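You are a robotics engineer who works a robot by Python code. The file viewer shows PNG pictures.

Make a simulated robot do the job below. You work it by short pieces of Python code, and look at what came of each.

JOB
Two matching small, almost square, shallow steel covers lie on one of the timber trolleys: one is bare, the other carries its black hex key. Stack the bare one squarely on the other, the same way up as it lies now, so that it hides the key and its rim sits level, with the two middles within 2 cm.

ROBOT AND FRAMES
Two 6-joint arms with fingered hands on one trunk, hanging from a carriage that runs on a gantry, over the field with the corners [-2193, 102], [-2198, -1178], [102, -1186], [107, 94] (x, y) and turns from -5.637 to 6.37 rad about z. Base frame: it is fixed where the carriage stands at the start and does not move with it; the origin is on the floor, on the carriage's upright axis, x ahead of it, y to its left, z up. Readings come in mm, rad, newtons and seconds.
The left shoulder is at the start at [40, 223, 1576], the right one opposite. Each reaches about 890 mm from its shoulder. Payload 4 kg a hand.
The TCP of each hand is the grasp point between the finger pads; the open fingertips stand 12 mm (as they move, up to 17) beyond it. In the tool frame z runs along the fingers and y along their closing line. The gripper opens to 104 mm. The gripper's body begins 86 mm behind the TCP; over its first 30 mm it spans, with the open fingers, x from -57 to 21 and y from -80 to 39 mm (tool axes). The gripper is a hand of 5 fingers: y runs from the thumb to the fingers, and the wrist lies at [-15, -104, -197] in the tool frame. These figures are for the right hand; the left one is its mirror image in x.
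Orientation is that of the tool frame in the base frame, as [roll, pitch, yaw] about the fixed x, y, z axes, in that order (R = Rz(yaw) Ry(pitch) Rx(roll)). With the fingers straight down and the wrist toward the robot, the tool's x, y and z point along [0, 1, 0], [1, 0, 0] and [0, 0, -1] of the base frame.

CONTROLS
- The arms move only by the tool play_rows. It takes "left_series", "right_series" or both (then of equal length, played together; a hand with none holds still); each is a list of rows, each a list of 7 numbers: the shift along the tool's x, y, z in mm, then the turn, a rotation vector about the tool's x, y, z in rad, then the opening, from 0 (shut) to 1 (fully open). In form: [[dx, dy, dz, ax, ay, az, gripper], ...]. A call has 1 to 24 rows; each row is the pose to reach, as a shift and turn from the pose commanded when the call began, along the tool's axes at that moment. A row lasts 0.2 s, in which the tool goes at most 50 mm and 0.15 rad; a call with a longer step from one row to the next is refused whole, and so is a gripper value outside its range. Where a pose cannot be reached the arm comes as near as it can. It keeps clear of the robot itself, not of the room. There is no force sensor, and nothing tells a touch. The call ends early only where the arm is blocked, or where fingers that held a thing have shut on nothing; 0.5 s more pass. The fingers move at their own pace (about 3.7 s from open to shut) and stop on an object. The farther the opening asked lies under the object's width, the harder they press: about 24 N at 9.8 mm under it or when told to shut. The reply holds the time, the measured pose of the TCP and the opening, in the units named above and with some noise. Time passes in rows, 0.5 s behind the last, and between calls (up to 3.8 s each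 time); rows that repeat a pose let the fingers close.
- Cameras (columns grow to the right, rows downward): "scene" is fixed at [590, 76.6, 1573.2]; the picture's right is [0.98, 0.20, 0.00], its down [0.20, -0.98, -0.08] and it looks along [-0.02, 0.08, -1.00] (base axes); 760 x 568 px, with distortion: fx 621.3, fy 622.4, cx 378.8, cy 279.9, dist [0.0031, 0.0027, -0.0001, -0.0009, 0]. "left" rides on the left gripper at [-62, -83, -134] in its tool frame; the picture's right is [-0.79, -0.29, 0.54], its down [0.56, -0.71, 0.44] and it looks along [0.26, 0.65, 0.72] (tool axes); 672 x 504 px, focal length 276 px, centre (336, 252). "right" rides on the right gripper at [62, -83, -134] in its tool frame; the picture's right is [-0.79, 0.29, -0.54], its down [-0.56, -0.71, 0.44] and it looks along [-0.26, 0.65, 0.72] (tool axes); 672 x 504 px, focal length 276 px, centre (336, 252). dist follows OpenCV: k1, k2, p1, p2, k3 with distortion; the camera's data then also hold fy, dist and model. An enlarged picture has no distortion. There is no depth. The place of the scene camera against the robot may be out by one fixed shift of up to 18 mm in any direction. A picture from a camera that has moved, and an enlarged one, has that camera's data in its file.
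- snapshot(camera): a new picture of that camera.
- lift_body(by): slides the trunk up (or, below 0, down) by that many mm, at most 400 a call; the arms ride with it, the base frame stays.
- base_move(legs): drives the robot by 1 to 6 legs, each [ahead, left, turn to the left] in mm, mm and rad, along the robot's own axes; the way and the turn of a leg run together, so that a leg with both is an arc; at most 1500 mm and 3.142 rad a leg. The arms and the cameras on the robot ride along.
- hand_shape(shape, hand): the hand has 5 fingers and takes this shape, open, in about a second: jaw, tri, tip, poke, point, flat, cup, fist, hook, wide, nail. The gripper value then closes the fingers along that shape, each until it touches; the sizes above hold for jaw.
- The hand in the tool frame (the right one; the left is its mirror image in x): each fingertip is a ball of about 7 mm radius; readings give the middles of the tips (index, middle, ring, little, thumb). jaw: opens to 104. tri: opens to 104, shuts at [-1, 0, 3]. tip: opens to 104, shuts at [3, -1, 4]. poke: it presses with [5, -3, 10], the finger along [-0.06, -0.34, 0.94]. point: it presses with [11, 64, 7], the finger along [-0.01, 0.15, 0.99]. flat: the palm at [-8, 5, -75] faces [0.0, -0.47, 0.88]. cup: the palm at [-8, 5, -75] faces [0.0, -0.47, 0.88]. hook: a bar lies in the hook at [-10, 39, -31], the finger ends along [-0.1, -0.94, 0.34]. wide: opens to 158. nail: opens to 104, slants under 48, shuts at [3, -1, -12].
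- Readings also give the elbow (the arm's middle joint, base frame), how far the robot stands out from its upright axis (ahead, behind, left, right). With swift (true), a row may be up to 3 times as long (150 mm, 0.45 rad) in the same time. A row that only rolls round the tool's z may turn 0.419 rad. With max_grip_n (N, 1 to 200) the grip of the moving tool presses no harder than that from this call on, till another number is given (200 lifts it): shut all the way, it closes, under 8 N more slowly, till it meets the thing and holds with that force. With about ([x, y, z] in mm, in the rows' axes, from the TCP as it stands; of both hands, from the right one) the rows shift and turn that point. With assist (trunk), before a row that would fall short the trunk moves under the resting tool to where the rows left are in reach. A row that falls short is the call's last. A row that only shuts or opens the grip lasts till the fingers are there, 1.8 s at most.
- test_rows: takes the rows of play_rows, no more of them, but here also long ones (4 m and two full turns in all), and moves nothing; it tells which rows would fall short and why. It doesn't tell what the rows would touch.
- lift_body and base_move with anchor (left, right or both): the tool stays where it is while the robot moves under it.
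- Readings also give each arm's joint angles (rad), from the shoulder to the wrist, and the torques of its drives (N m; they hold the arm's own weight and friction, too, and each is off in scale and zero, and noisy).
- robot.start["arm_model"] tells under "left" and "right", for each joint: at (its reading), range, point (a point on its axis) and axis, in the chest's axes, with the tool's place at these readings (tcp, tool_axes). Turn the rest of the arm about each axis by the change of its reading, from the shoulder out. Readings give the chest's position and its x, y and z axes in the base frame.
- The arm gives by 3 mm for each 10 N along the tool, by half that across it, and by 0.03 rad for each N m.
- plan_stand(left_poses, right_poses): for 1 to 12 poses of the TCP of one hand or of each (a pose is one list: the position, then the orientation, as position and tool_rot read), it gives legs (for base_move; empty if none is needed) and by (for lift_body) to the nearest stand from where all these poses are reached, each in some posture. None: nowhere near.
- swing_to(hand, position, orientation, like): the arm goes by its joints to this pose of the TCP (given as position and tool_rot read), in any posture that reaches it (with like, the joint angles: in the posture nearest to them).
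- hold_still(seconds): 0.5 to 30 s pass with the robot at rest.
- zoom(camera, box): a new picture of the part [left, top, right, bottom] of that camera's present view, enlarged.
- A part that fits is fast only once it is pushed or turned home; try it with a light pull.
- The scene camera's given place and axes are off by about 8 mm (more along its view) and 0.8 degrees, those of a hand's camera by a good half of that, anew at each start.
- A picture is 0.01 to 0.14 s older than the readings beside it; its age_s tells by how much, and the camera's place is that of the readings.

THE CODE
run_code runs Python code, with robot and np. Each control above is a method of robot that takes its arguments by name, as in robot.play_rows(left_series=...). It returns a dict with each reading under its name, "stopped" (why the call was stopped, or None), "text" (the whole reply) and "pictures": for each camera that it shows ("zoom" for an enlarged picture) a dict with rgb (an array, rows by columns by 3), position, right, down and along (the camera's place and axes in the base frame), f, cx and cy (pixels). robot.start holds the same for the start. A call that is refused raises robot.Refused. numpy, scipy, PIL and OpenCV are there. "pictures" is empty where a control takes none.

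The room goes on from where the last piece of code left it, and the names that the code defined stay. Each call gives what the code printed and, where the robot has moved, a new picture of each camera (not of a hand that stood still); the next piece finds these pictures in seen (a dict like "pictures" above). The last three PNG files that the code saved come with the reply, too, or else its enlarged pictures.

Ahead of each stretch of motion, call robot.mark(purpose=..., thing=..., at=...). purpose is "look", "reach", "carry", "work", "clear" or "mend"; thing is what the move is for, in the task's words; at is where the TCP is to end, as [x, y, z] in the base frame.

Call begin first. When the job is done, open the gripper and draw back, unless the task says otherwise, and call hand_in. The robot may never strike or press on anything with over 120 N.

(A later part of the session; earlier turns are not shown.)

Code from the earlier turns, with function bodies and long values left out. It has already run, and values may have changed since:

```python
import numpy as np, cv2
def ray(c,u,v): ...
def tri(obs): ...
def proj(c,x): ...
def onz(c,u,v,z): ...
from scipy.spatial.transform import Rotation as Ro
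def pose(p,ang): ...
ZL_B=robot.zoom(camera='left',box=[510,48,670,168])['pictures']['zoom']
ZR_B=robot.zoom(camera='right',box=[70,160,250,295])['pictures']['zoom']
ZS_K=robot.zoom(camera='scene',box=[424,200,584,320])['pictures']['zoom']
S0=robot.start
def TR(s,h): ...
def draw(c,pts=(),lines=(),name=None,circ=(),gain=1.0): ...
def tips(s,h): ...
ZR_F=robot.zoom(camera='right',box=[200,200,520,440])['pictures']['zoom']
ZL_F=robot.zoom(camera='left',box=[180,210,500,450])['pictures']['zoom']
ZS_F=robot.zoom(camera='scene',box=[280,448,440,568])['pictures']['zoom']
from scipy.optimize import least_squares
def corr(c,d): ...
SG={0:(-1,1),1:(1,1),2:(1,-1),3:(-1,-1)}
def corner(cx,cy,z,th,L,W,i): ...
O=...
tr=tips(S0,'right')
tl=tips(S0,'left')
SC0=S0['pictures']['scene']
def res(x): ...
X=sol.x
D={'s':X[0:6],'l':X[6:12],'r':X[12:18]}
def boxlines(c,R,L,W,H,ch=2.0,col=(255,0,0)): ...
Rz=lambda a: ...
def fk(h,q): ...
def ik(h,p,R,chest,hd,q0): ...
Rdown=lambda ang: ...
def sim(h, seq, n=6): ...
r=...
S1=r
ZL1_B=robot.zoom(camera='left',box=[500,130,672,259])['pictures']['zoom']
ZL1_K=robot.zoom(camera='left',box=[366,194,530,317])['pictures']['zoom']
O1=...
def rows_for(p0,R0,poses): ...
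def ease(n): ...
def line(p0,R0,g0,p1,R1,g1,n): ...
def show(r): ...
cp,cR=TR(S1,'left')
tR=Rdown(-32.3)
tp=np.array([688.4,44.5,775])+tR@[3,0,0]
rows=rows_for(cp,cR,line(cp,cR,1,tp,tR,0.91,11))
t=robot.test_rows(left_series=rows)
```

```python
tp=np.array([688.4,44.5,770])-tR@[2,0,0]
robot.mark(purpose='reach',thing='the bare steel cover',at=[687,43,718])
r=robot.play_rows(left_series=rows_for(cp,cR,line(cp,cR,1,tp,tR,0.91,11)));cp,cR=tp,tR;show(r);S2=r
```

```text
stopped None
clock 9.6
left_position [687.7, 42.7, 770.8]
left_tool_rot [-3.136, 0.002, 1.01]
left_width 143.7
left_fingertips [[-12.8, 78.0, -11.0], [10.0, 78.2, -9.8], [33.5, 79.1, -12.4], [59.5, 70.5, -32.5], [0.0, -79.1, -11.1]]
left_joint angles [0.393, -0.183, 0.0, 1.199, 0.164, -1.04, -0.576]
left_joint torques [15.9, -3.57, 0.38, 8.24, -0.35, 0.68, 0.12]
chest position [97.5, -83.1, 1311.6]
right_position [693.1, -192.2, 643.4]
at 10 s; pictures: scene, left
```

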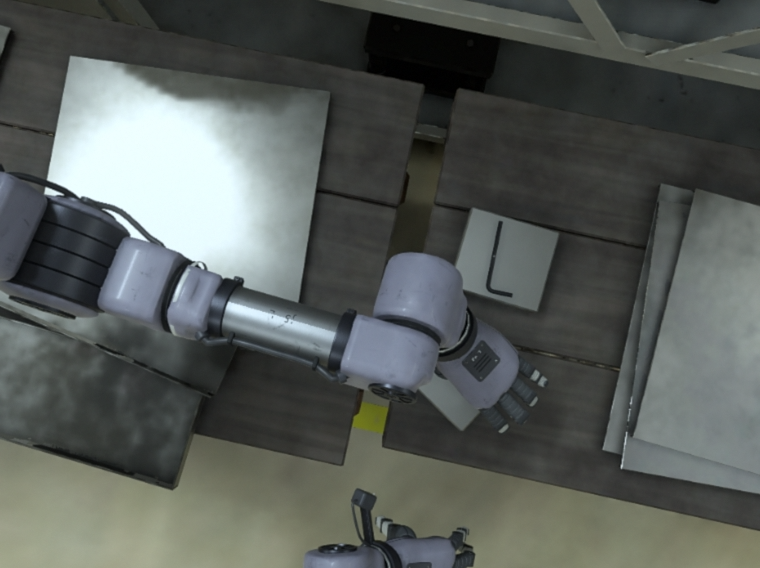

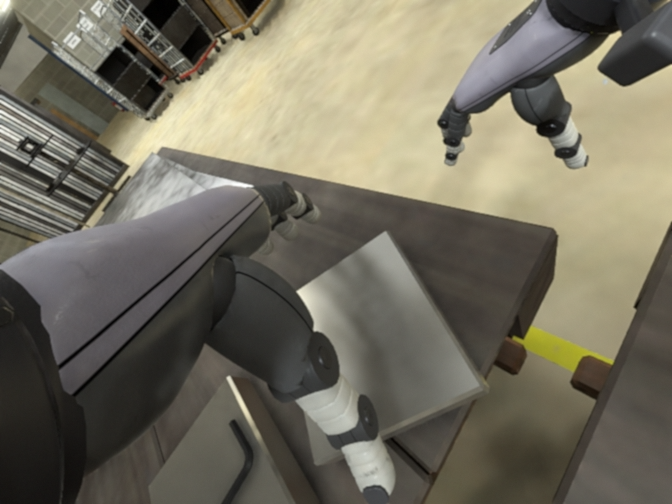

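```python
ZL2_B=robot.zoom(camera='left',box=[200,222,536,474])['pictures']['zoom']
ZL2_K=robot.zoom(camera='left',box=[140,339,360,504])['pictures']['zoom']
ZS2=robot.zoom(camera='scene',box=[410,330,570,450])['pictures']['zoom']
for c,ob in((ZL2_B,X[21:24]),(ZL2_K,X[21:24]),(ZL2_K,X[24:27])):
    print([proj(corr(c,D['l']),corner(ob[0],ob[1],X[18],ob[2],X[19],X[20],i)) for i in range(4)])
draw(ZL2_B,name='a.png',gain=1.5);draw(ZL2_K,name='b.png',gain=2);draw(corr(ZS2,D['s']),circ=[(t,7) for t in tips(S2,'left')],name='c.png',gain=1.5);
```

```text
[array([249.05, 466.48]), array([181.53, 154.09]), array([385.76,  17.04]), array([574.81, 317.03])]
[array([563.66, 355.13]), array([ 460.52, -121.99]), array([ 772.45, -331.32]), array([1061.18,  126.87])]
[array([ 172.04, 1049.84]), array([ 59.26, 434.38]), array([291.27, 108.41]), array([516.17, 531.04])]
at 10 s; pictures: a.png, b.png, c.png
```

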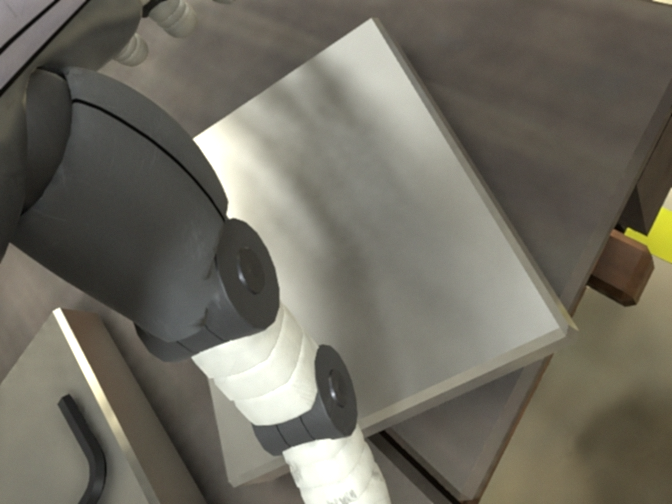

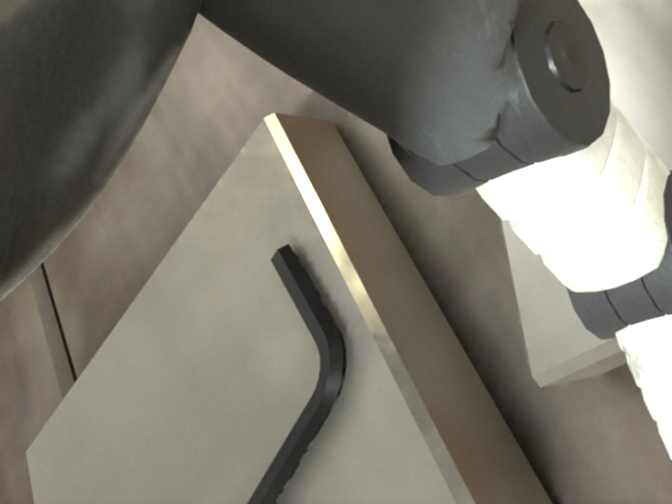

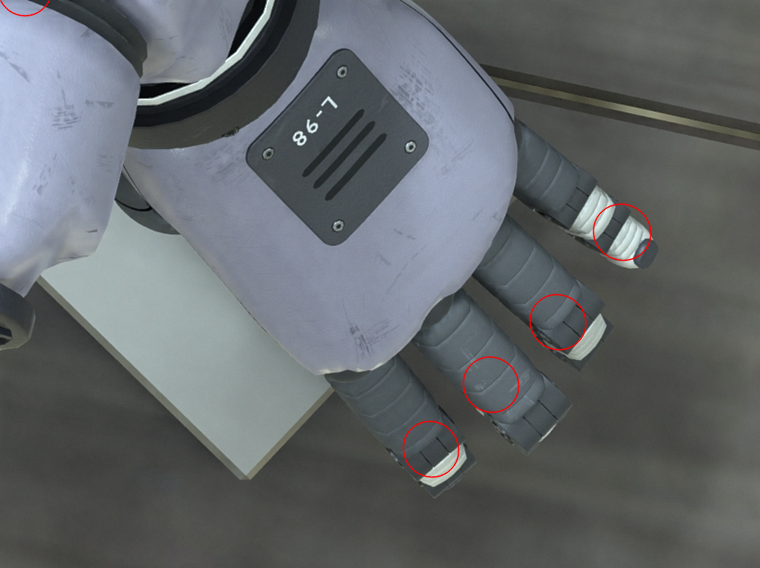

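```python
def corr_t(c,d,s,h,e=None):
    p,R=TR(s,h);dd=np.r_[R@d[:3],R@d[3:]];o=corr(c,dd)
    if e is not None:
        Re=Ro.from_rotvec(e[3:]).as_matrix();o2=corr(o,np.r_[0,0,0,e[3:]]);o2['position']=p+e[:3]+Re@(o['position']-p);return o2
    return o
VS=[S0,S1,S2]
OB=[(cam,0,c,ob,i,u,v) for cam,c,ob,i,u,v in O]
OB+=[('l',1,ZL1_B,*o) for o in O1[0]]+[('l',1,ZL1_K,*o) for o in O1[1]]
OB+=[('l',2,ZL2_B,'B',2,372,17),('l',2,ZL2_B,'B',3,561,328),('l',2,ZL2_K,'B',0,533,376),('l',2,ZL2_K,'K',1,26,452),('l',2,ZL2_K,'K',2,264,119)]
def res2(x,s0=1.5):
    D={'s':x[0:6],'l':x[6:12],'r':x[12:18]};z,L,W=x[18:21];C={'B':x[21:24],'K':x[24:27]};E=x[27:].reshape(-1,6);r=[]
    for cam,vi,c,ob,i,u,v in OB:
        cc=corr(c,D['s']) if cam=='s' else corr_t(c,D['l'],VS[vi],'left',E[vi]) if cam=='l' else corr_t(c,D['r'],S0,'right',np.r_[E[0][:3],0,0,0])
        r+=list((proj(cc,corner(C[ob][0],C[ob][1],z,C[ob][2],L,W,i))-[u,v])/1.0)
    r+=list((proj(corr(ZS_F,D['s']),tr[4])-[111,231])/15)+list((proj(corr(ZS_F,D['s']),tr[0])-[660,301])/15)
    r+=list((proj(corr(SC0,D['s']),tl[4])-[316,35])/3.5)+list((proj(corr(SC0,D['s']),tl[0])-[423,68])/3.5)
    r+=list(D['s'][:3]/12)+list(D['s'][3:]/0.009)
    for k in 'lr': r+=list(D[k][:3]/3.5)+list(D[k][3:]/0.006)
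    for j,e in enumerate(E): r+=list(e[:3]/(np.array([s0,s0,.7]) if j==0 else .6))+list(e[3:]/0.002)
    return np.array(r)
for s0 in(4,1.0):
    sol=least_squares(res2,np.r_[X[:27],np.zeros(6*len(VS))],x_scale='jac',args=(s0,));X2=sol.x
    sd=np.sqrt(np.diag(np.linalg.inv(sol.jac.T@sol.jac)))
    np.set_printoptions(precision=3,suppress=True,linewidth=160)
    print(sol.cost*2,len(sol.fun));print(X2[:18].reshape(3,6));print(X2[18:27],np.degrees(X2[[23,26]]));print(sd[18:27],sd[6:12]);print(X2[27:].reshape(-1,6))
print(np.round(sol.fun,1))
for s in(S0,):
    p,R=TR(s,'left');c=s['pictures']['left'];print(R.T@(c['position']-p))
p,R=TR(S2,'left');print(R.T@(ZL2_B['position']-p),R.T@ZL2_B['along'])
p,R=TR(S1,'left');print(R.T@(ZL1_B['position']-p),R.T@ZL1_B['along'])
ZL2_F=robot.zoom(camera='left',box=[120,165,572,504])['pictures']['zoom']
ZL2_R=robot.zoom(camera='left',box=[420,60,620,210])['pictures']['zoom']
draw(corr_t(ZL2_F,X2[6:12],S2,'left'),circ=[(t,7) for t in tips(S2,'left')],name='a.png')
draw(corr_t(ZL_F,X2[6:12],S0,'left'),circ=[(t,7) for t in tips(S0,'left')],name='b.png')
draw(corr_t(ZL2_R,X2[6:12],S2,'left',X2[39:45]),circ=[(t,7) for t in tips(S2,'right')],name='c.png');
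```

```text
46.03358227943048 116
[[ -5.457   1.709 -22.519  -0.005   0.011   0.005]
 [ -3.377  -0.352   0.014  -0.003  -0.009  -0.001]
 [ -0.444  -2.676  -3.121   0.004  -0.004  -0.004]]
[737.119 116.63  106.467 685.666  44.918  -0.564 718.474 196.807  -0.086] [-32.309  -4.925]
[2.687 0.531 0.428 1.751 1.376 0.003 1.916 1.58  0.003] [1.4   1.405 2.291 0.002 0.002 0.003]
[[-0.315  1.873  0.946 -0.001 -0.     0.001]
 [ 0.159 -0.313  0.066  0.    -0.001 -0.001]
 [-0.124  0.265 -0.668  0.001  0.    -0.   ]]
47.97343659633498 116
[[ -5.167   1.678 -23.311  -0.005   0.012   0.006]
 [ -3.432  -0.391  -0.351  -0.003  -0.009  -0.002]
 [  0.406  -2.645  -3.319   0.004  -0.003  -0.005]]
[738.034 116.359 106.234 685.35   44.972  -0.563 717.973 196.551  -0.085] [-32.263  -4.881]
[2.58  0.478 0.381 1.72  1.373 0.003 1.875 1.561 0.003] [1.397 1.394 2.271 0.002 0.002 0.003]
[[-0.171  1.076  0.932 -0.001 -0.     0.002]
 [ 0.197 -0.645 -0.044 -0.    -0.001 -0.001]
 [-0.106  0.265 -0.533  0.001  0.    -0.   ]]
[ 1.7  0.1 -0.4 -0.1  0.   0.7 -0.5 -0.9 -0.7 -0.3 -0.2  0.  -0.6 -0.2  0.7  0.6  0.1 -0.8  0.4  0.9 -0.1 -1.6  1.   1.1 -0.5  0.2 -0.3  0.4 -0.4  0.2 -0.6
 -0.1 -1.8 -0.2  0.1  0.7  0.8 -0.4  0.4 -1.2  0.2 -0.7  0.6  0.6  0.1  1.2  0.9  0.2  0.9  0.1 -0.2  0.2 -0.6 -0.4 -0.6  0.3 -0.1 -0.4  0.3 -0.5  0.1  0.1
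  0.4  1.1 -0.1 -0.   0.  -0.2  0.1  0.3 -0.1 -0.4  0.3  0.5  0.2  0.  -0.4 -0.3 -0.1 -0.4 -0.4  0.1 -1.9 -0.6  1.3  0.6 -1.  -0.1 -0.1 -0.5 -1.5 -0.4  0.1
 -0.8 -0.9  0.6 -0.6 -0.8 -0.2  1.1  1.3 -0.6 -0.   0.8  0.3 -1.1 -0.1 -0.1 -0.3 -0.6 -0.2  0.4 -0.9  0.3  0.  -0. ]
[ -63.816  -83.659 -132.67 ]
[ -63.452  -81.984 -133.217] [0.259 0.647 0.717]
[ -62.096  -82.546 -135.111] [0.258 0.646 0.719]
at 10 s; pictures: a.png, b.png, c.png
```

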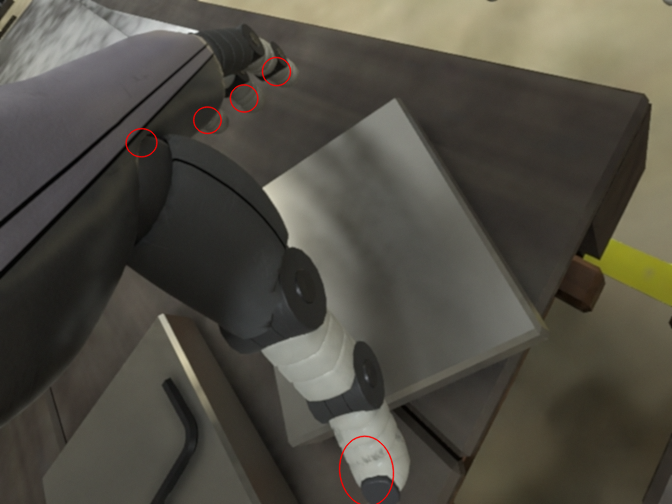

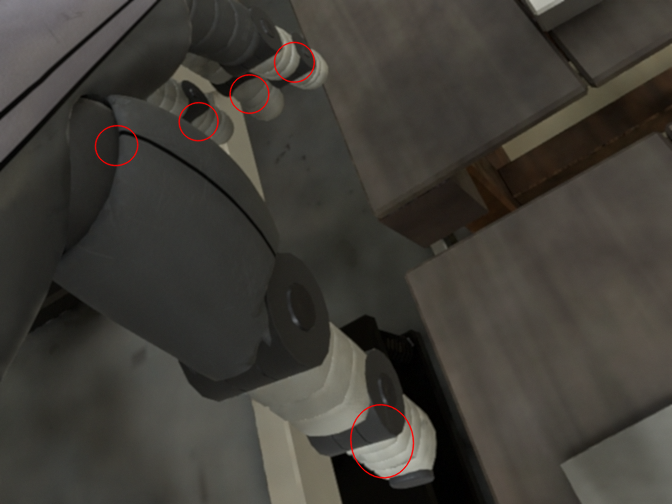

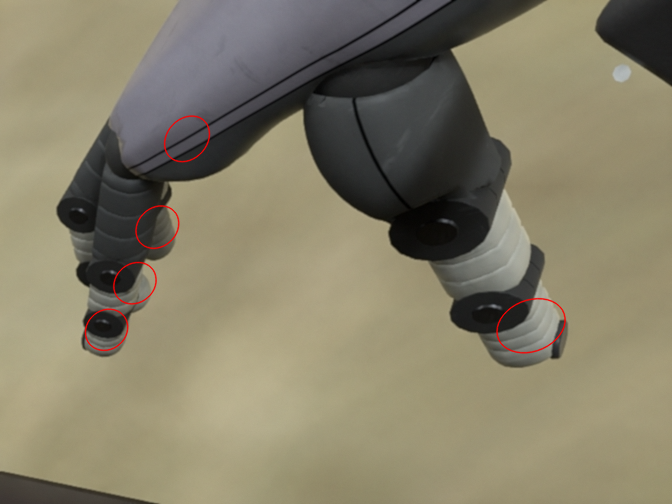

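```python
ZS2_R=robot.zoom(camera='scene',box=[355,473,482,568])['pictures']['zoom']
draw(ZS2_R,name='a.png',gain=1.7)
def crop(c,box,k=3):
    o=dict(c);x0,y0,x1,y1=box;o['rgb']=cv2.resize(c['rgb'][y0:y1,x0:x1],None,fx=k,fy=k,interpolation=cv2.INTER_CUBIC)
    o['f']=c['f']*k;o['cx']=(c['cx']-x0+.5)*k-.5;o['cy']=(c['cy']-y0+.5)*k-.5
    if 'fy' in c:o['fy']=c['fy']*k
    return o
CL=crop(ZL_F,[190,0,350,140],4);CR=crop(ZR_F,[260,10,420,150],4)
draw(CL,name='b.png',gain=1.8);draw(CR,name='c.png',gain=1.8);
for i in range(3):
    s=robot.snapshot(camera='left');print([k for k in s],s['pictures']['left']['position'],s['pictures']['left']['along'])
```

```text
['stopped', 'text', 'taken', 'pictures'] [585.3  32.4 904.6] [ 0.681 -0.124 -0.722]
['stopped', 'text', 'taken', 'pictures'] [585.3  32.4 904.6] [ 0.681 -0.124 -0.722]
['stopped', 'text', 'taken', 'pictures'] [585.3  32.4 904.6] [ 0.681 -0.124 -0.722]
at 10 s; pictures: a.png, b.png, c.png
```

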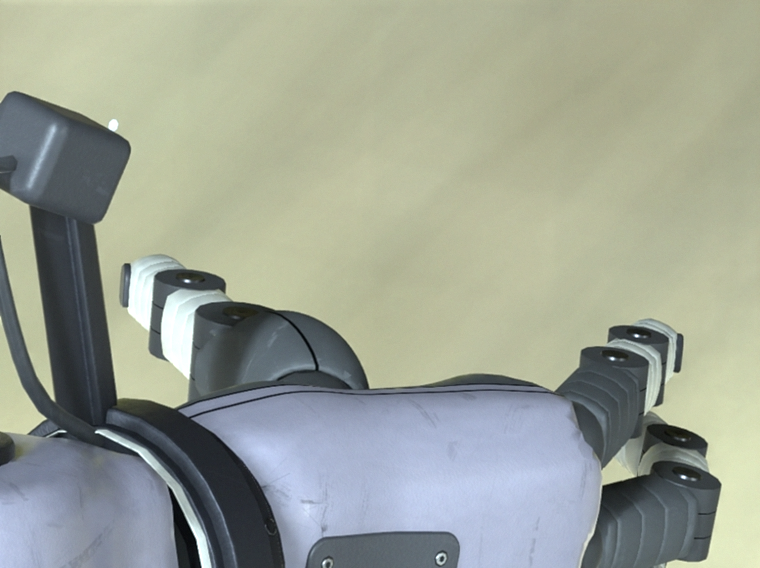

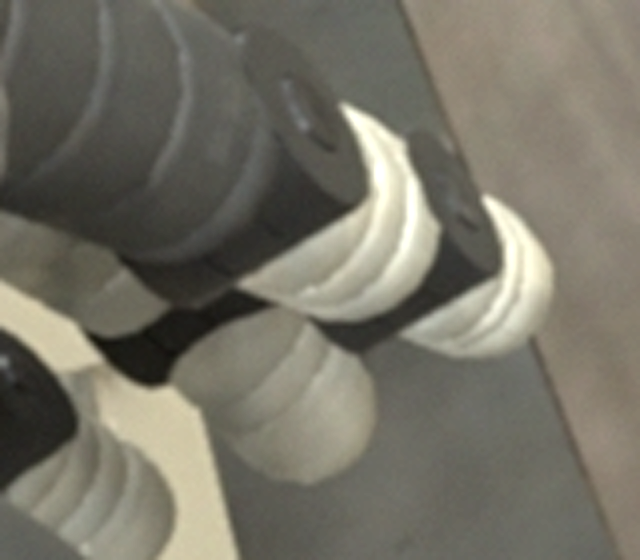

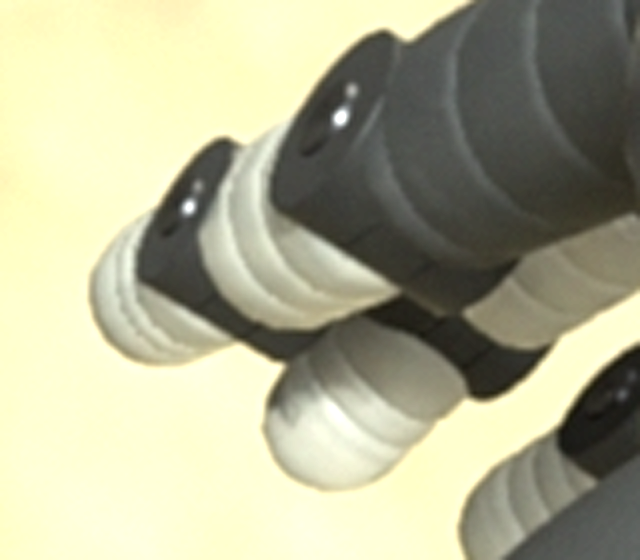

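```python
# hand features: name -> observations (camera, view, picture, hand, u, v, sigma)
HF={'tp1':[('r',0,ZR_F,'right',303,311,1.5),('l',0,ZL_F,'left',301,307,1.5),('s',0,ZS_F,'right',170,251,2),('l',2,ZL2_R,'right',439,231,2),('s',2,ZS2_R,'right',239,313,2)],
'tp2':[('r',0,ZR_F,'right',218,396,1.5),('l',0,ZL_F,'left',386,391,1.5),('s',0,ZS_F,'right',139,220,2),('l',2,ZL2_R,'right',489,314,2),('s',2,ZS2_R,'right',191,279,2)],
'ip1':[('r',0,CR,'right',331,119,4),('l',0,CL,'left',305,112,4),('s',0,ZS_F,'right',608,302,2),('l',2,ZL2_R,'right',110,276,2),('s',2,ZS2_R,'right',614,356,2)],
'ip2':[('r',0,CR,'right',185,206,4),('l',0,CL,'left',455,198,4),('s',0,ZS_F,'right',646,281,2),('l',2,ZL2_R,'right',104,324,2),('s',2,ZS2_R,'right',638,334,2)],
'it':[('r',0,CR,'right',168,287,8),('l',0,CL,'left',475,280,8),('l',2,ZL2_R,'right',104,335,3)],
'mt':[('r',0,CR,'right',339,416,6),('l',0,CL,'left',302,410,6)],
'tt':[('r',0,ZR_F,'right',202,453,5),('l',0,ZL_F,'left',403,449,5),('l',2,ZL2_R,'right',525,339,4),('s',0,ZS_F,'right',111,231,6),('s',2,ZS2_R,'right',156,284,6)],
'dot':[('l',2,ZL2_R,'right',621,73,1.5),('s',2,ZS2_R,'right',113,125,1.5)]}
H0={'tp1':[10,-45,-50],'tp2':[8,-55,-18],'ip1':[18,55,-40],'ip2':[18,60,-15],'it':[11,58.2,4.5],'mt':[-10.3,59,5.3],'tt':[0,-59.3,3],'dot':[62,-83,-134]}
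def res3(x,ff=0.002):
    D={'s':x[0:6],'l':x[6:12],'r':x[12:18]};z,L,W=x[18:21];C={'B':x[21:24],'K':x[24:27]}
    E=x[27:57].reshape(-1,6);EL=E[:3];ER={0:E[3],2:E[4]};HP=dict(zip(H0,x[57:81].reshape(-1,3)));F={'s':x[81],'l':x[82],'r':x[83]};r=[]
    def cam_(cam,vi,c):
        cc=corr(c,D['s']) if cam=='s' else corr_t(c,D['l'],VS[vi],'left',EL[vi]) if cam=='l' else corr_t(c,D['r'],VS[vi],'right',ER[vi])
        cc['f']=c['f']*(1+F[cam]);return cc
    def hand(vi,h):
        p,R=TR(VS[vi],h);e=EL[vi] if h=='left' else ER[vi]
        return p+e[:3],Ro.from_rotvec(e[3:]).as_matrix()@R
    for cam,vi,c,ob,i,u,v in OB:
        r+=list((proj(cam_(cam,vi,c),corner(C[ob][0],C[ob][1],z,C[ob][2],L,W,i))-[u,v])/1.0)
    for k,ol in HF.items():
        for cam,vi,c,h,u,v,sg in ol:
            q=HP[k]*([-1,1,1] if h=='left' else 1)
            if cam==h[0]:
                cc=corr(dict(c,**NOM[h]),D[cam]);cc['f']=c['f']*(1+F[cam]);r+=list((proj(cc,q)-[u,v])/sg)
            else:
                p,R=hand(vi,h);r+=list((proj(cam_(cam,vi,c),p+R@q)-[u,v])/sg)
    for k in('it','mt','tt'):r+=list((HP[k]-H0[k])/[1,1.2,2])
    r+=list(D['s'][:3]/12)+list(D['s'][3:]/0.009)
    for k in 'lr': r+=list(D[k][:3]/3)+list(D[k][3:]/0.006)
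    for e in E: r+=list(e[:3]/.8)+list(e[3:]/0.002)
    r+=list(x[81:84]/ff)
    return np.array(r)
NOM={}
for h,sx in(('left',-1),('right',1)):
    M=[]
    for s,c in ([(S0,ZL_B),(S1,ZL1_B),(S2,ZL2_B)] if h=='left' else [(S0,ZR_B)]):
        R=TR(s,h)[1];M.append(R.T@np.c_[c['right'],c['down'],c['along']])
    M=Ro.from_matrix(M).mean().as_matrix()
    NOM[h]=dict(position=np.array([62.*sx,-83,-134]),right=M[:,0],down=M[:,1],along=M[:,2])
print(NOM)
for ff in(0.01,0.001):
    sol=least_squares(res3,np.r_[X2[:27],np.zeros(30),np.ravel(list(H0.values())),0,0,0],x_scale='jac',args=(ff,));X3=sol.x
    sd=np.sqrt(np.diag(np.linalg.inv(sol.jac.T@sol.jac)))
    print(sol.cost*2,len(sol.fun));print(X3[:18].reshape(3,6));print(X3[18:27],np.degrees(X3[[23,26]]));print(sd[18:27],sd[6:12]);print(X3[27:57].reshape(-1,6));print(X3[57:81].reshape(-1,3),X3[81:])
```

```text
{'left': {'position': array([ -62.,  -83., -134.]), 'right': array([-0.789, -0.288,  0.543]), 'down': array([ 0.558, -0.707,  0.436]), 'along': array([0.259, 0.647, 0.718])}, 'right': {'position': array([  62.,  -83., -134.]), 'right': array([-0.788,  0.287, -0.544]), 'down': array([-0.558, -0.705,  0.437]), 'along': array([-0.258,  0.648,  0.716])}}
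64.28547290906619 196
[[ -3.216  -2.7   -19.949  -0.      0.014   0.006]
 [ -3.163   0.473  -2.807  -0.002  -0.009  -0.001]
 [  1.369  -2.115  -3.456   0.003  -0.     -0.003]]
[740.754 115.877 105.911 685.193  45.106  -0.564 717.912 196.151  -0.086] [-32.317  -4.936]
[1.653 0.373 0.321 1.206 0.441 0.002 1.353 0.539 0.002] [0.637 0.972 1.338 0.002 0.002 0.002]
[[ 0.421  0.492  0.511 -0.001  0.001  0.002]
 [ 0.546 -1.164 -0.688  0.    -0.    -0.001]
 [-0.577  0.554 -0.902 -0.     0.001 -0.   ]
 [-0.386  0.078  1.384  0.    -0.     0.001]
 [ 0.009  0.052 -0.217  0.    -0.    -0.   ]]
[[  14.264  -42.677  -49.256]
 [   9.076  -52.571  -14.97 ]
 [  18.242   43.875  -33.532]
 [  17.637   52.635   -9.64 ]
 [  11.026   58.361    4.843]
 [  -9.977   58.925    6.109]
 [   0.149  -59.534    4.094]
 [  70.164  -81.622 -136.146]] [ 0.005 -0.002  0.002]
65.63747402284228 196
[[ -3.279  -3.786 -23.801   0.001   0.014   0.005]
 [ -3.229   0.232  -3.04   -0.002  -0.009  -0.001]
 [  1.406  -1.991  -3.311   0.003  -0.     -0.003]]
[740.659 115.92  105.968 685.271  45.071  -0.564 718.078 196.16   -0.086] [-32.326  -4.951]
[1.641 0.368 0.316 1.19  0.439 0.002 1.324 0.539 0.002] [0.632 0.927 1.318 0.002 0.001 0.002]
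[[ 0.342  0.507  0.53  -0.001  0.     0.002]
 [ 0.462 -1.166 -0.657  0.    -0.    -0.001]
 [-0.572  0.534 -0.885  0.     0.001 -0.   ]
 [-0.331  0.045  1.312  0.    -0.     0.001]
 [ 0.114  0.097 -0.194  0.    -0.    -0.   ]]
[[  14.296  -42.712  -49.313]
 [   9.093  -52.587  -14.999]
 [  18.305   43.749  -33.68 ]
 [  17.694   52.52    -9.798]
 [  11.029   58.387    4.82 ]
 [  -9.98    58.942    6.069]
 [   0.157  -59.534    4.088]
 [  70.164  -81.758 -136.269]] [ 0. -0.  0.]
at 10 s; pictures: none, as the robot has not moved
```

```python
tR=Rdown(-32.4);tp=np.array([685.2,45.0,729.5])-tR@[2,0,0]
robot.mark(purpose='reach',thing='the bare steel cover',at=[round(float(v)) for v in tp])
ps=line(cp,cR,0.91,tp,tR,0.86,5)+[(tp,tR,0.70),(tp,tR,0.70)]
r=robot.play_rows(left_series=rows_for(cp,cR,ps));cp,cR=tp,tR;show(r);S3=r
```

```text
stopped None
clock 12.6
left_position [684.4, 40.6, 730.3]
left_tool_rot [-3.138, 0.002, 1.002]
left_width 127.6
left_fingertips [[-12.2, 67.5, -3.3], [9.2, 68.3, -3.3], [31.6, 66.1, -3.5], [55.6, 62.0, -22.8], [0.1, -65.9, -2.6]]
left_joint angles [0.412, -0.168, 0.0, 1.049, 0.204, -0.915, -0.618]
left_joint torques [16.0, -3.14, -0.24, 7.35, -0.17, 0.83, -0.02]
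chest position [97.5, -83.0, 1311.6]
right_position [693.2, -192.0, 643.5]
at 13 s; pictures: scene, left
```

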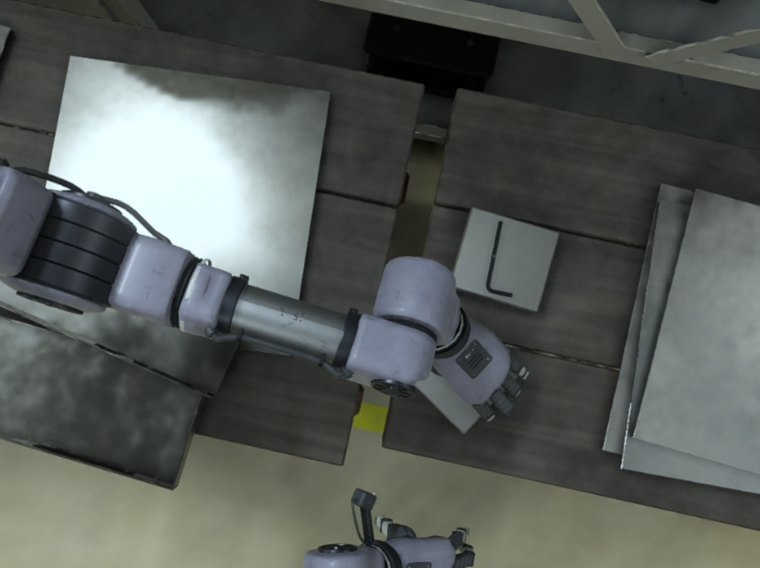

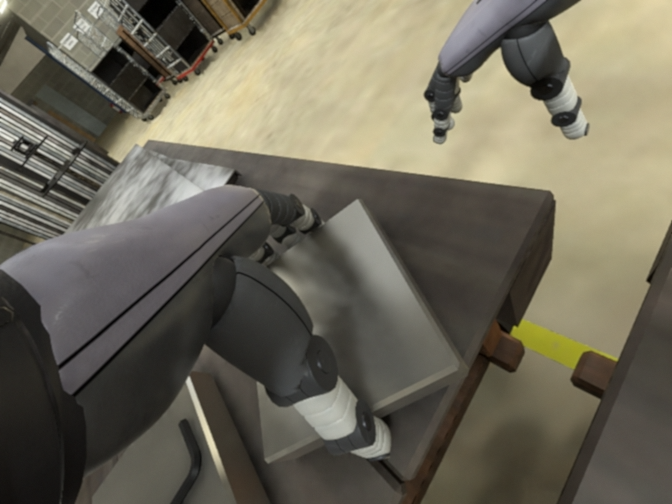

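```python
ZL3=robot.zoom(camera='left',box=[170,185,550,470])['pictures']['zoom']
ZL3t=robot.zoom(camera='left',box=[300,350,480,485])['pictures']['zoom']
ZL3f=robot.zoom(camera='left',box=[240,175,380,280])['pictures']['zoom']
draw(ZL3,name='a.png',gain=1.7);draw(ZL3t,name='b.png',gain=1.7);draw(ZL3f,name='c.png',gain=2);
```

```text
at 13 s; pictures: a.png, b.png, c.png
```

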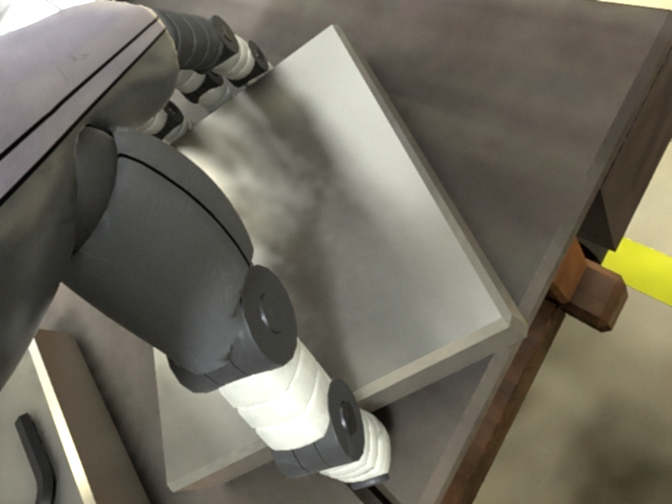

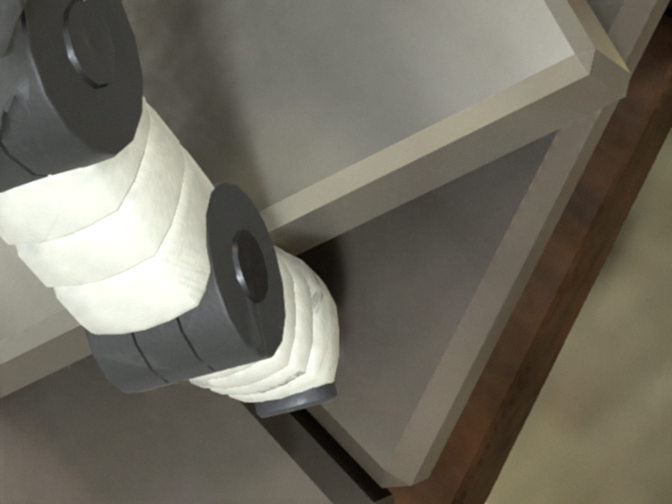

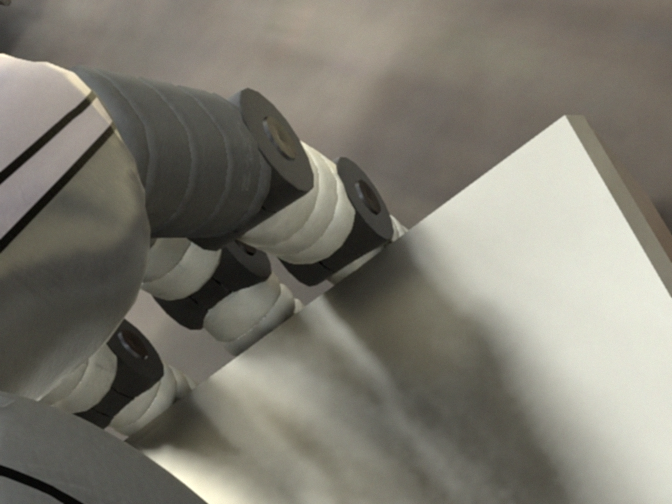

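```python
Lx,Wx=X3[19],X3[20];DL=X3[6:12];DS=X3[0:6]
def toolcam(c): return corr(dict(c,**NOM['left']),DL)
RB0=np.array([[0,1,0],[1,0,0],[0,0,-1.]])   # cover axes in the tool frame when square
def cpt(i): return np.array([SG[i][0]*Lx/2,SG[i][1]*Wx/2,0])
def pnp(pts,edges,x0=(0,0,-11,0,0,0),tilt=None):
    def f(x):
        R=Ro.from_rotvec(x[3:]).as_matrix()@RB0;r=[]
        for c,i,u,v in pts:r+=list(proj(toolcam(c),x[:3]+R@cpt(i))-[u,v])
        for c,i,j,u,v in edges:
            a=proj(toolcam(c),x[:3]+R@cpt(i));b=proj(toolcam(c),x[:3]+R@cpt(j));d=(b-a)/np.linalg.norm(b-a);r.append(d[0]*(v-a[1])-d[1]*(u-a[0]))
        if tilt:r+=list(x[3:5]/tilt)
        return np.array(r)
    s=least_squares(f,np.array(x0,float),x_scale='jac');print('pos',s.x[:3],'deg',np.degrees(s.x[3:]),'res',s.fun.round(1));return s.x
h3=pnp([(ZL3f,2,566,115),(ZL3t,3,576,54),(ZL3,0,167,485)],[(ZL3f,1,2,126,440),(ZL3f,1,2,400,238),(ZL3,0,1,153,348)])
robot.mark(purpose='carry',thing='the bare steel cover',at=[718,194,752])
tp=cp+[0,0,48]
r=robot.play_rows(left_series=rows_for(cp,cR,line(cp,cR,.7,tp,cR,.7,6)));cp=tp;show(r);S4=r
ZL4=robot.zoom(camera='left',box=[170,185,550,470])['pictures']['zoom']
ZL4t=robot.zoom(camera='left',box=[300,350,480,485])['pictures']['zoom']
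ZL4f=robot.zoom(camera='left',box=[240,175,380,280])['pictures']['zoom']
draw(ZL4,name='a.png',gain=1.7);draw(ZL4t,name='b.png',gain=1.7);draw(ZL4f,name='c.png',gain=2);
```

```text
pos [  3.268   1.706 -10.557] deg [-0.004  0.123 -0.048] res [ 0.1  0.1 -0.  -0.  -0.1  0.1  0.   0.2 -0.3]
stopped None
clock 14.2
left_position [684.0, 40.9, 778.1]
left_tool_rot [-3.138, 0.002, 1.002]
left_width 122.7
left_fingertips [[-11.9, 65.9, -3.1], [10.3, 66.1, -2.0], [31.6, 66.1, -3.5], [55.8, 59.1, -22.0], [0.2, -63.6, -1.2]]
left_joint angles [0.38, -0.187, 0.0, 1.243, 0.162, -1.073, -0.579]
left_joint torques [17.9, -4.21, 0.15, 9.47, -0.41, 0.93, 0.05]
chest position [97.4, -83.2, 1311.5]
right_position [693.1, -192.3, 643.5]
at 14 s; pictures: scene, left, a.png, b.png, c.png
```

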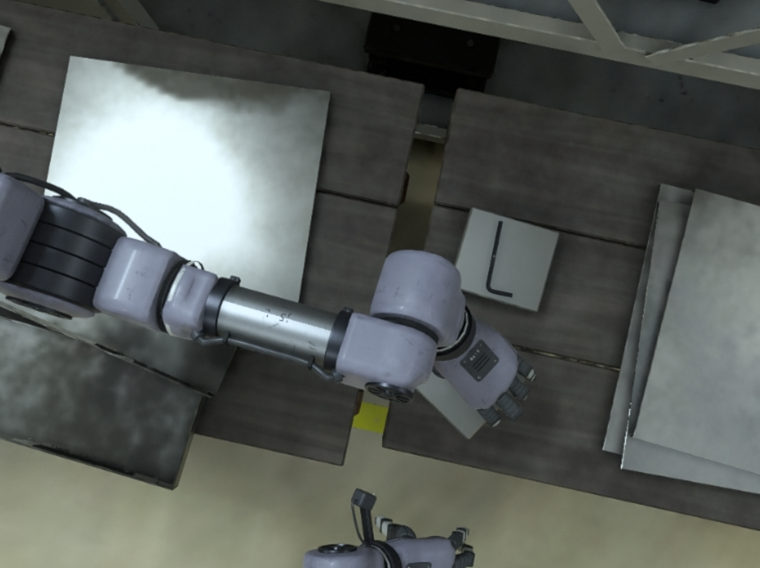

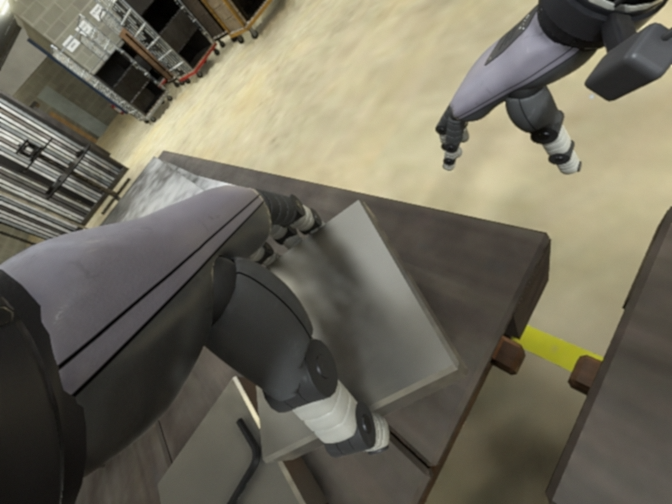

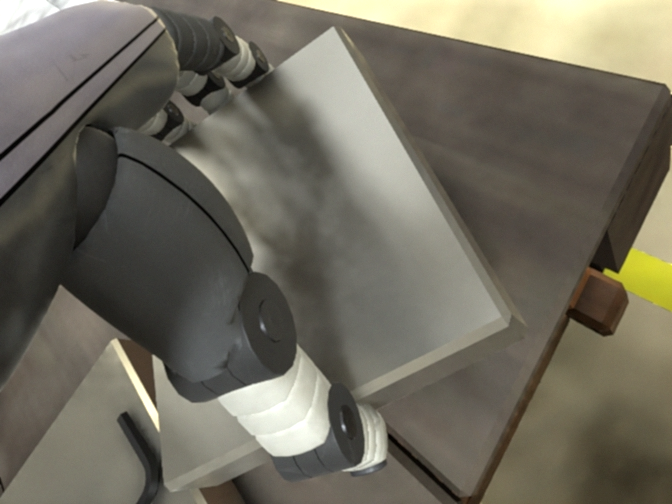

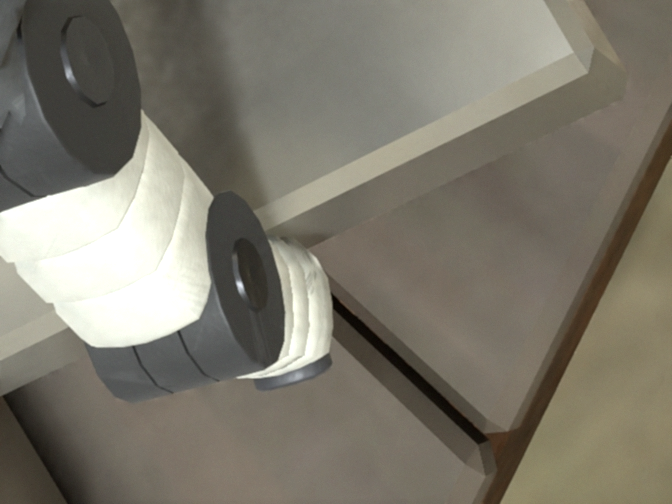

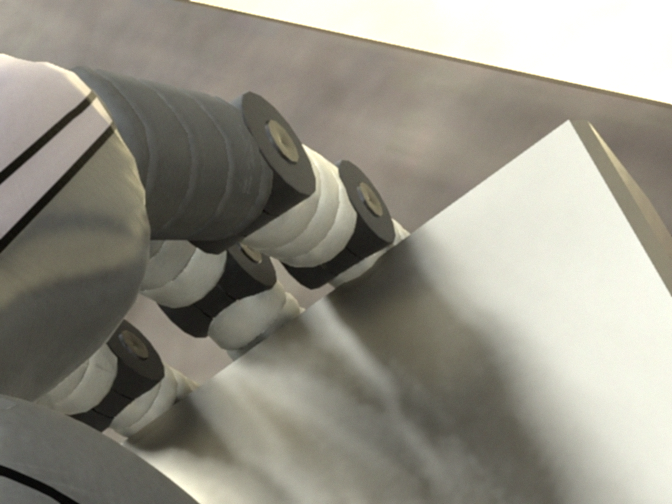

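```python
h4=pnp([(ZL4f,2,570,120),(ZL4t,3,574,53),(ZL4,0,163,484)],[(ZL4f,1,2,127,440),(ZL4f,1,2,400,241),(ZL4,0,1,152,356)])
for s,c in((S2,ZL2_B),(S3,ZL3),(S4,ZL4)):
    M=np.c_[c['right'],c['down'],c['along']]@np.c_[NOM['left']['right'],NOM['left']['down'],NOM['left']['along']].T
    print(s['left_position'],c['position']-M@NOM['left']['position'],Ro.from_matrix(M).as_euler('xyz'))
KC=np.array([X3[24],X3[25],X3[18]]);KA=X3[26]
tR=Rdown(np.degrees(KA));tp=np.array([KC[0],KC[1]+1,767])-tR@[h4[0],h4[1],0]
ps=line(cp,cR,.7,tp,tR,.7,10)
ps=[(np.r_[p[:2],cp[2]+(tp[2]-cp[2])*max(0,(k-5)/4)],R,g) for k,(p,R,g) in enumerate(ps)]
robot.mark(purpose='carry',thing='the bare steel cover',at=[round(float(tp[0])),round(float(tp[1])),752])
r=robot.play_rows(left_series=rows_for(cp,cR,ps));cp,cR=tp,tR;show(r);S5=r;print(cp)
ZL5=robot.zoom(camera='left',box=[170,185,550,470])['pictures']['zoom']
ZL5t=robot.zoom(camera='left',box=[360,315,500,420])['pictures']['zoom']
ZS5=robot.zoom(camera='scene',box=[424,200,584,320])['pictures']['zoom']
draw(ZL5,name='a.png',gain=1.7);draw(ZL5t,name='b.png',gain=1.7);draw(ZS5,name='c.png',gain=1.5);
```

```text
pos [  3.335   1.95  -10.558] deg [0.628 0.774 0.024] res [-0.2 -0.5 -0.2 -0.1  0.2  0.4  0.5 -1.  -0. ]
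[687.7, 42.7, 770.8] [687.854  40.945 770.049] [-3.137  0.002  1.011]
[684.4, 40.6, 730.3] [685.321  40.733 732.776] [-3.139  0.002  1.002]
[684.0, 40.9, 778.1] [683.491  40.855 778.115] [-3.138  0.003  1.002]
stopped None
clock 16.7
left_position [714.7, 194.4, 768.4]
left_tool_rot [-3.141, 0.0, 1.481]
left_width 122.7
left_fingertips [[-12.9, 67.8, -2.8], [10.3, 66.1, -2.0], [31.9, 66.2, -3.8], [55.8, 59.1, -22.0], [0.2, -63.6, -1.2]]
left_joint angles [0.421, 0.033, 0.0, 1.119, 0.105, -0.899, -0.127]
left_joint torques [18.81, 1.21, 0.28, 9.88, -1.08, 1.2, 0.01]
chest position [97.3, -83.3, 1311.5]
right_position [693.0, -192.5, 643.4]
[715.847 194.006 767.   ]
at 17 s; pictures: scene, left, a.png, b.png, c.png
```

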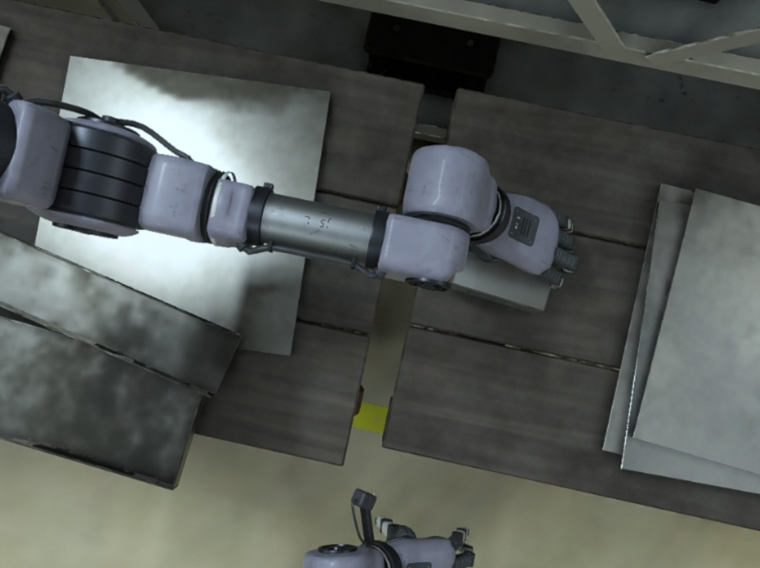

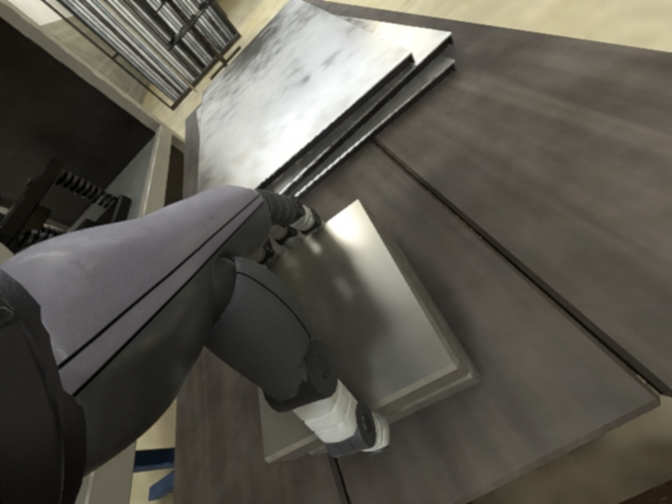

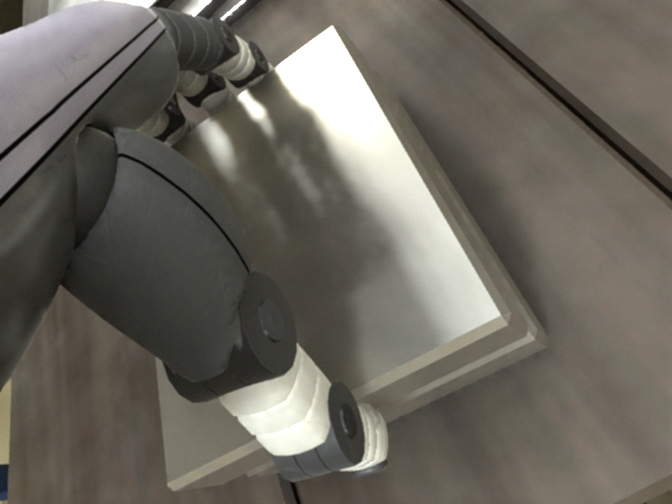

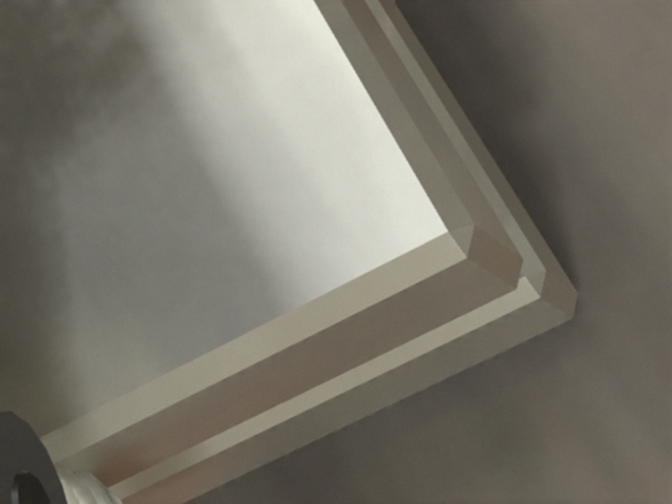

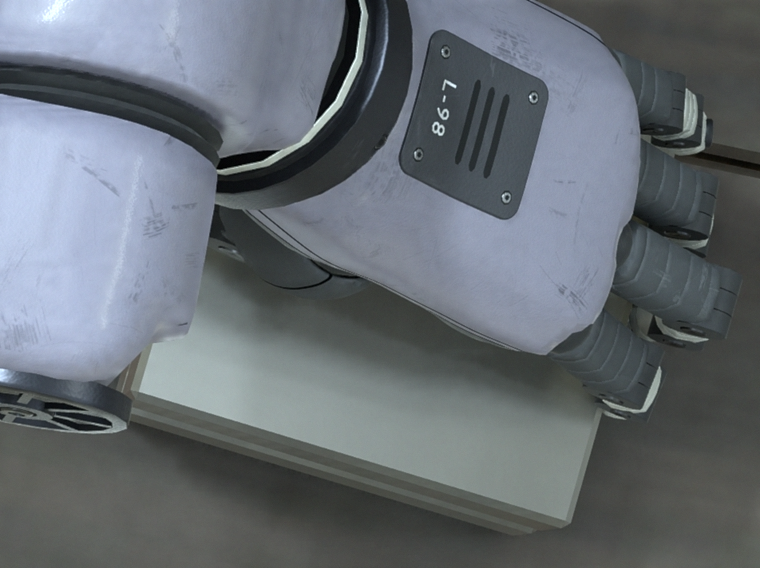

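```python
ZL5f=robot.zoom(camera='left',box=[280,185,420,290])['pictures']['zoom']
ZL5b=robot.zoom(camera='left',box=[240,390,360,480])['pictures']['zoom']
ZS5b=robot.zoom(camera='scene',box=[440,240,567,335])['pictures']['zoom']
draw(ZL5f,name='a.png',gain=1.9);draw(ZL5b,name='b.png',gain=2.1);draw(ZS5b,name='c.png',gain=2);
```

```text
at 17 s; pictures: a.png, b.png, c.png
```

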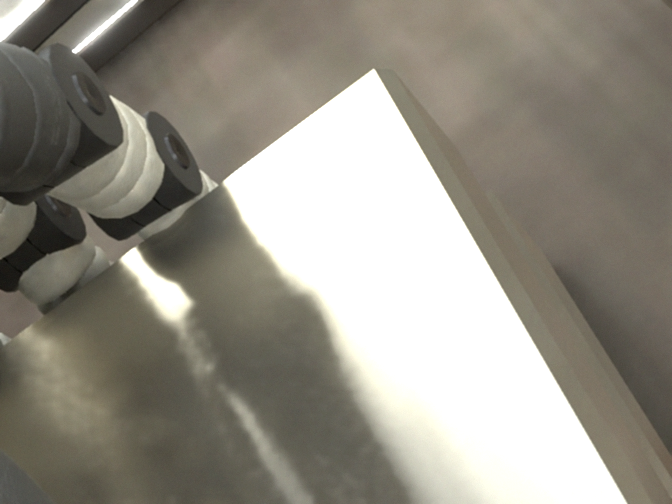

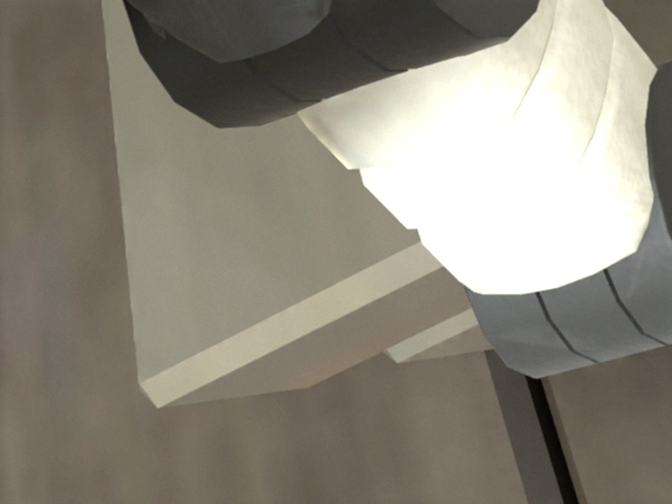

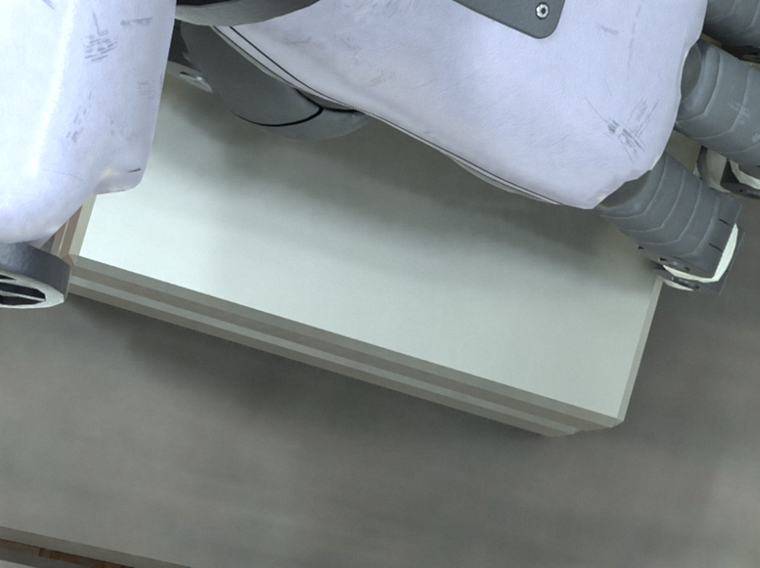

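```python
def vert(n,H,ch):
    i=int(n[1]);sx,sy=SG[i];b=np.array([sx*Lx/2,sy*Wx/2,0.])
    return b+{'t':[0,0,0],'m':[sx*ch,0,-ch],'b':[sx*ch,0,-H],'n':[0,sy*ch,-ch],'c':[0,sy*ch,-H]}[n[0]]
def joint(s,held,edges,low,scn,ws=1.0):
    p,R=TR(s,'left');RK=Rz(KA)
    def un(x):
        pt=p+x[6:9];Rt=Ro.from_rotvec(x[9:12]).as_matrix()@R;Rh=Ro.from_rotvec(x[3:6]).as_matrix()@RB0
        return pt,Rt,x[:3],Rh
    def f(x):
        pt,Rt,ph,Rh=un(x);H,ch=x[12:14];r=[]
        for c,n,u,v in held:r+=list(proj(toolcam(c),ph+Rh@vert(n,H,ch))-[u,v])
        for c,i,j,u,v in edges:
            a=proj(toolcam(c),ph+Rh@cpt(i));b=proj(toolcam(c),ph+Rh@cpt(j));d=(b-a)/np.linalg.norm(b-a);r.append(d[0]*(v-a[1])-d[1]*(u-a[0]))
        for c,n,u,v in low:r+=list(proj(toolcam(c),Rt.T@(KC+RK@vert(n,H,ch)-pt))-[u,v])
        for c,n,u,v in scn:r+=list(ws*(proj(corr(c,DS),pt+Rt@(ph+Rh@vert(n,H,ch)))-[u,v]))
        r+=list(x[6:9]/1.2)+list(x[9:12]/0.002)+[(H-22)/1,(ch-2)/.3]
        return np.array(r)
    so=least_squares(f,np.r_[h4,np.zeros(6),22,2],x_scale='jac');pt,Rt,ph,Rh=un(so.x)
    print('res',so.fun.round(1));print('held',so.x[:3],np.degrees(so.x[3:6]),'tool err',so.x[6:9],np.degrees(so.x[9:12]),'H,ch',so.x[12:])
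    pc=pt+Rt@ph;Rc=Rt@Rh;print('REL pos',RK.T@(pc-KC),'deg',np.degrees(Ro.from_matrix(RK.T@Rc).as_rotvec()))
    return pt,Rt,pc,Rc,so.x
a5=([(ZL5f,'t2',375,68),(ZL5t,'t3',447,231),(ZL5b,'t0',139,383),(ZL5b,'m0',158,407),(ZL5t,'m3',467,257),(ZL5t,'b3',517,289),(ZL5b,'b0',309,387)],
 [(ZL5f,1,2,0,349),(ZL5f,1,2,222,183),(ZL5b,0,1,102,0)],
 [(ZL5t,'t3',526,276),(ZL5b,'m0',397,363),(ZL5t,'m3',538,297),(ZL5t,'b3',573,318),(ZL5t,'c3',577,293)],
 [(ZS5b,'t3',79,255),(ZS5b,'t2',617,418)])
J=joint(S5,*a5,ws=0.01);J=joint(S5,*a5)
# key's extent on the lower cover
for u,v in((354,98),(375,100),(294,405),(325,442),(418,462),(421,442)):print(Rz(KA).T@(onz(corr(ZS_K,DS),u,v,KC[2]+2.5)-KC))
```

```text
res [-0.6  0.5  0.7 -0.1 -0.  -0.1 -0.6  0.2 -0.5  0.2  0.4 -0.1 -0.2 -0.3  0.   0.3 -0.9 -1.3 -0.1  0.2 -0.1  1.7 -0.  -0.8 -0.1  0.3  0.4 -0.   0.  -0.   0.
  0.2 -1.1 -1.6 -0.  -0.2 -0.1  1.  -0.1]
held [  3.342   2.139 -10.012] [ 0.589 -0.379 -0.111] tool err [ 0.182 -1.32  -1.915] [-0.005 -0.018 -0.011] H,ch [22.99   1.984]
REL pos [-0.765 -0.01  35.837] deg [-0.382  0.605 -0.094]
res [-0.8  0.6  0.5 -0.2  0.  -0.1 -0.5  0.2 -0.6  0.1  0.1 -0.3 -0.2 -0.4  0.1  0.3 -0.8 -1.   0.1  0.3 -0.3  1.9  0.2 -0.7  0.   0.3  0.5 -0.4  0.4 -1.6 -0.1
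  0.2 -1.1 -1.6 -0.4  0.2  0.   1.  -0. ]
held [ 3.367  2.154 -9.994] [ 0.568 -0.356 -0.125] tool err [ 0.204 -1.283 -1.906] [-0.045  0.023  0.003] H,ch [23.002  1.988]
REL pos [-0.725  0.063 35.823] deg [-0.402  0.622 -0.066]
[-21.976  45.984   2.5  ]
[-16.287  47.113   2.5  ]
[-14.269 -40.432   2.5  ]
[ -3.367 -47.73    2.5  ]
[ 22.396 -45.649   2.5  ]
[ 21.682 -40.149   2.5  ]
at 17 s; pictures: none, as the robot has not moved
```

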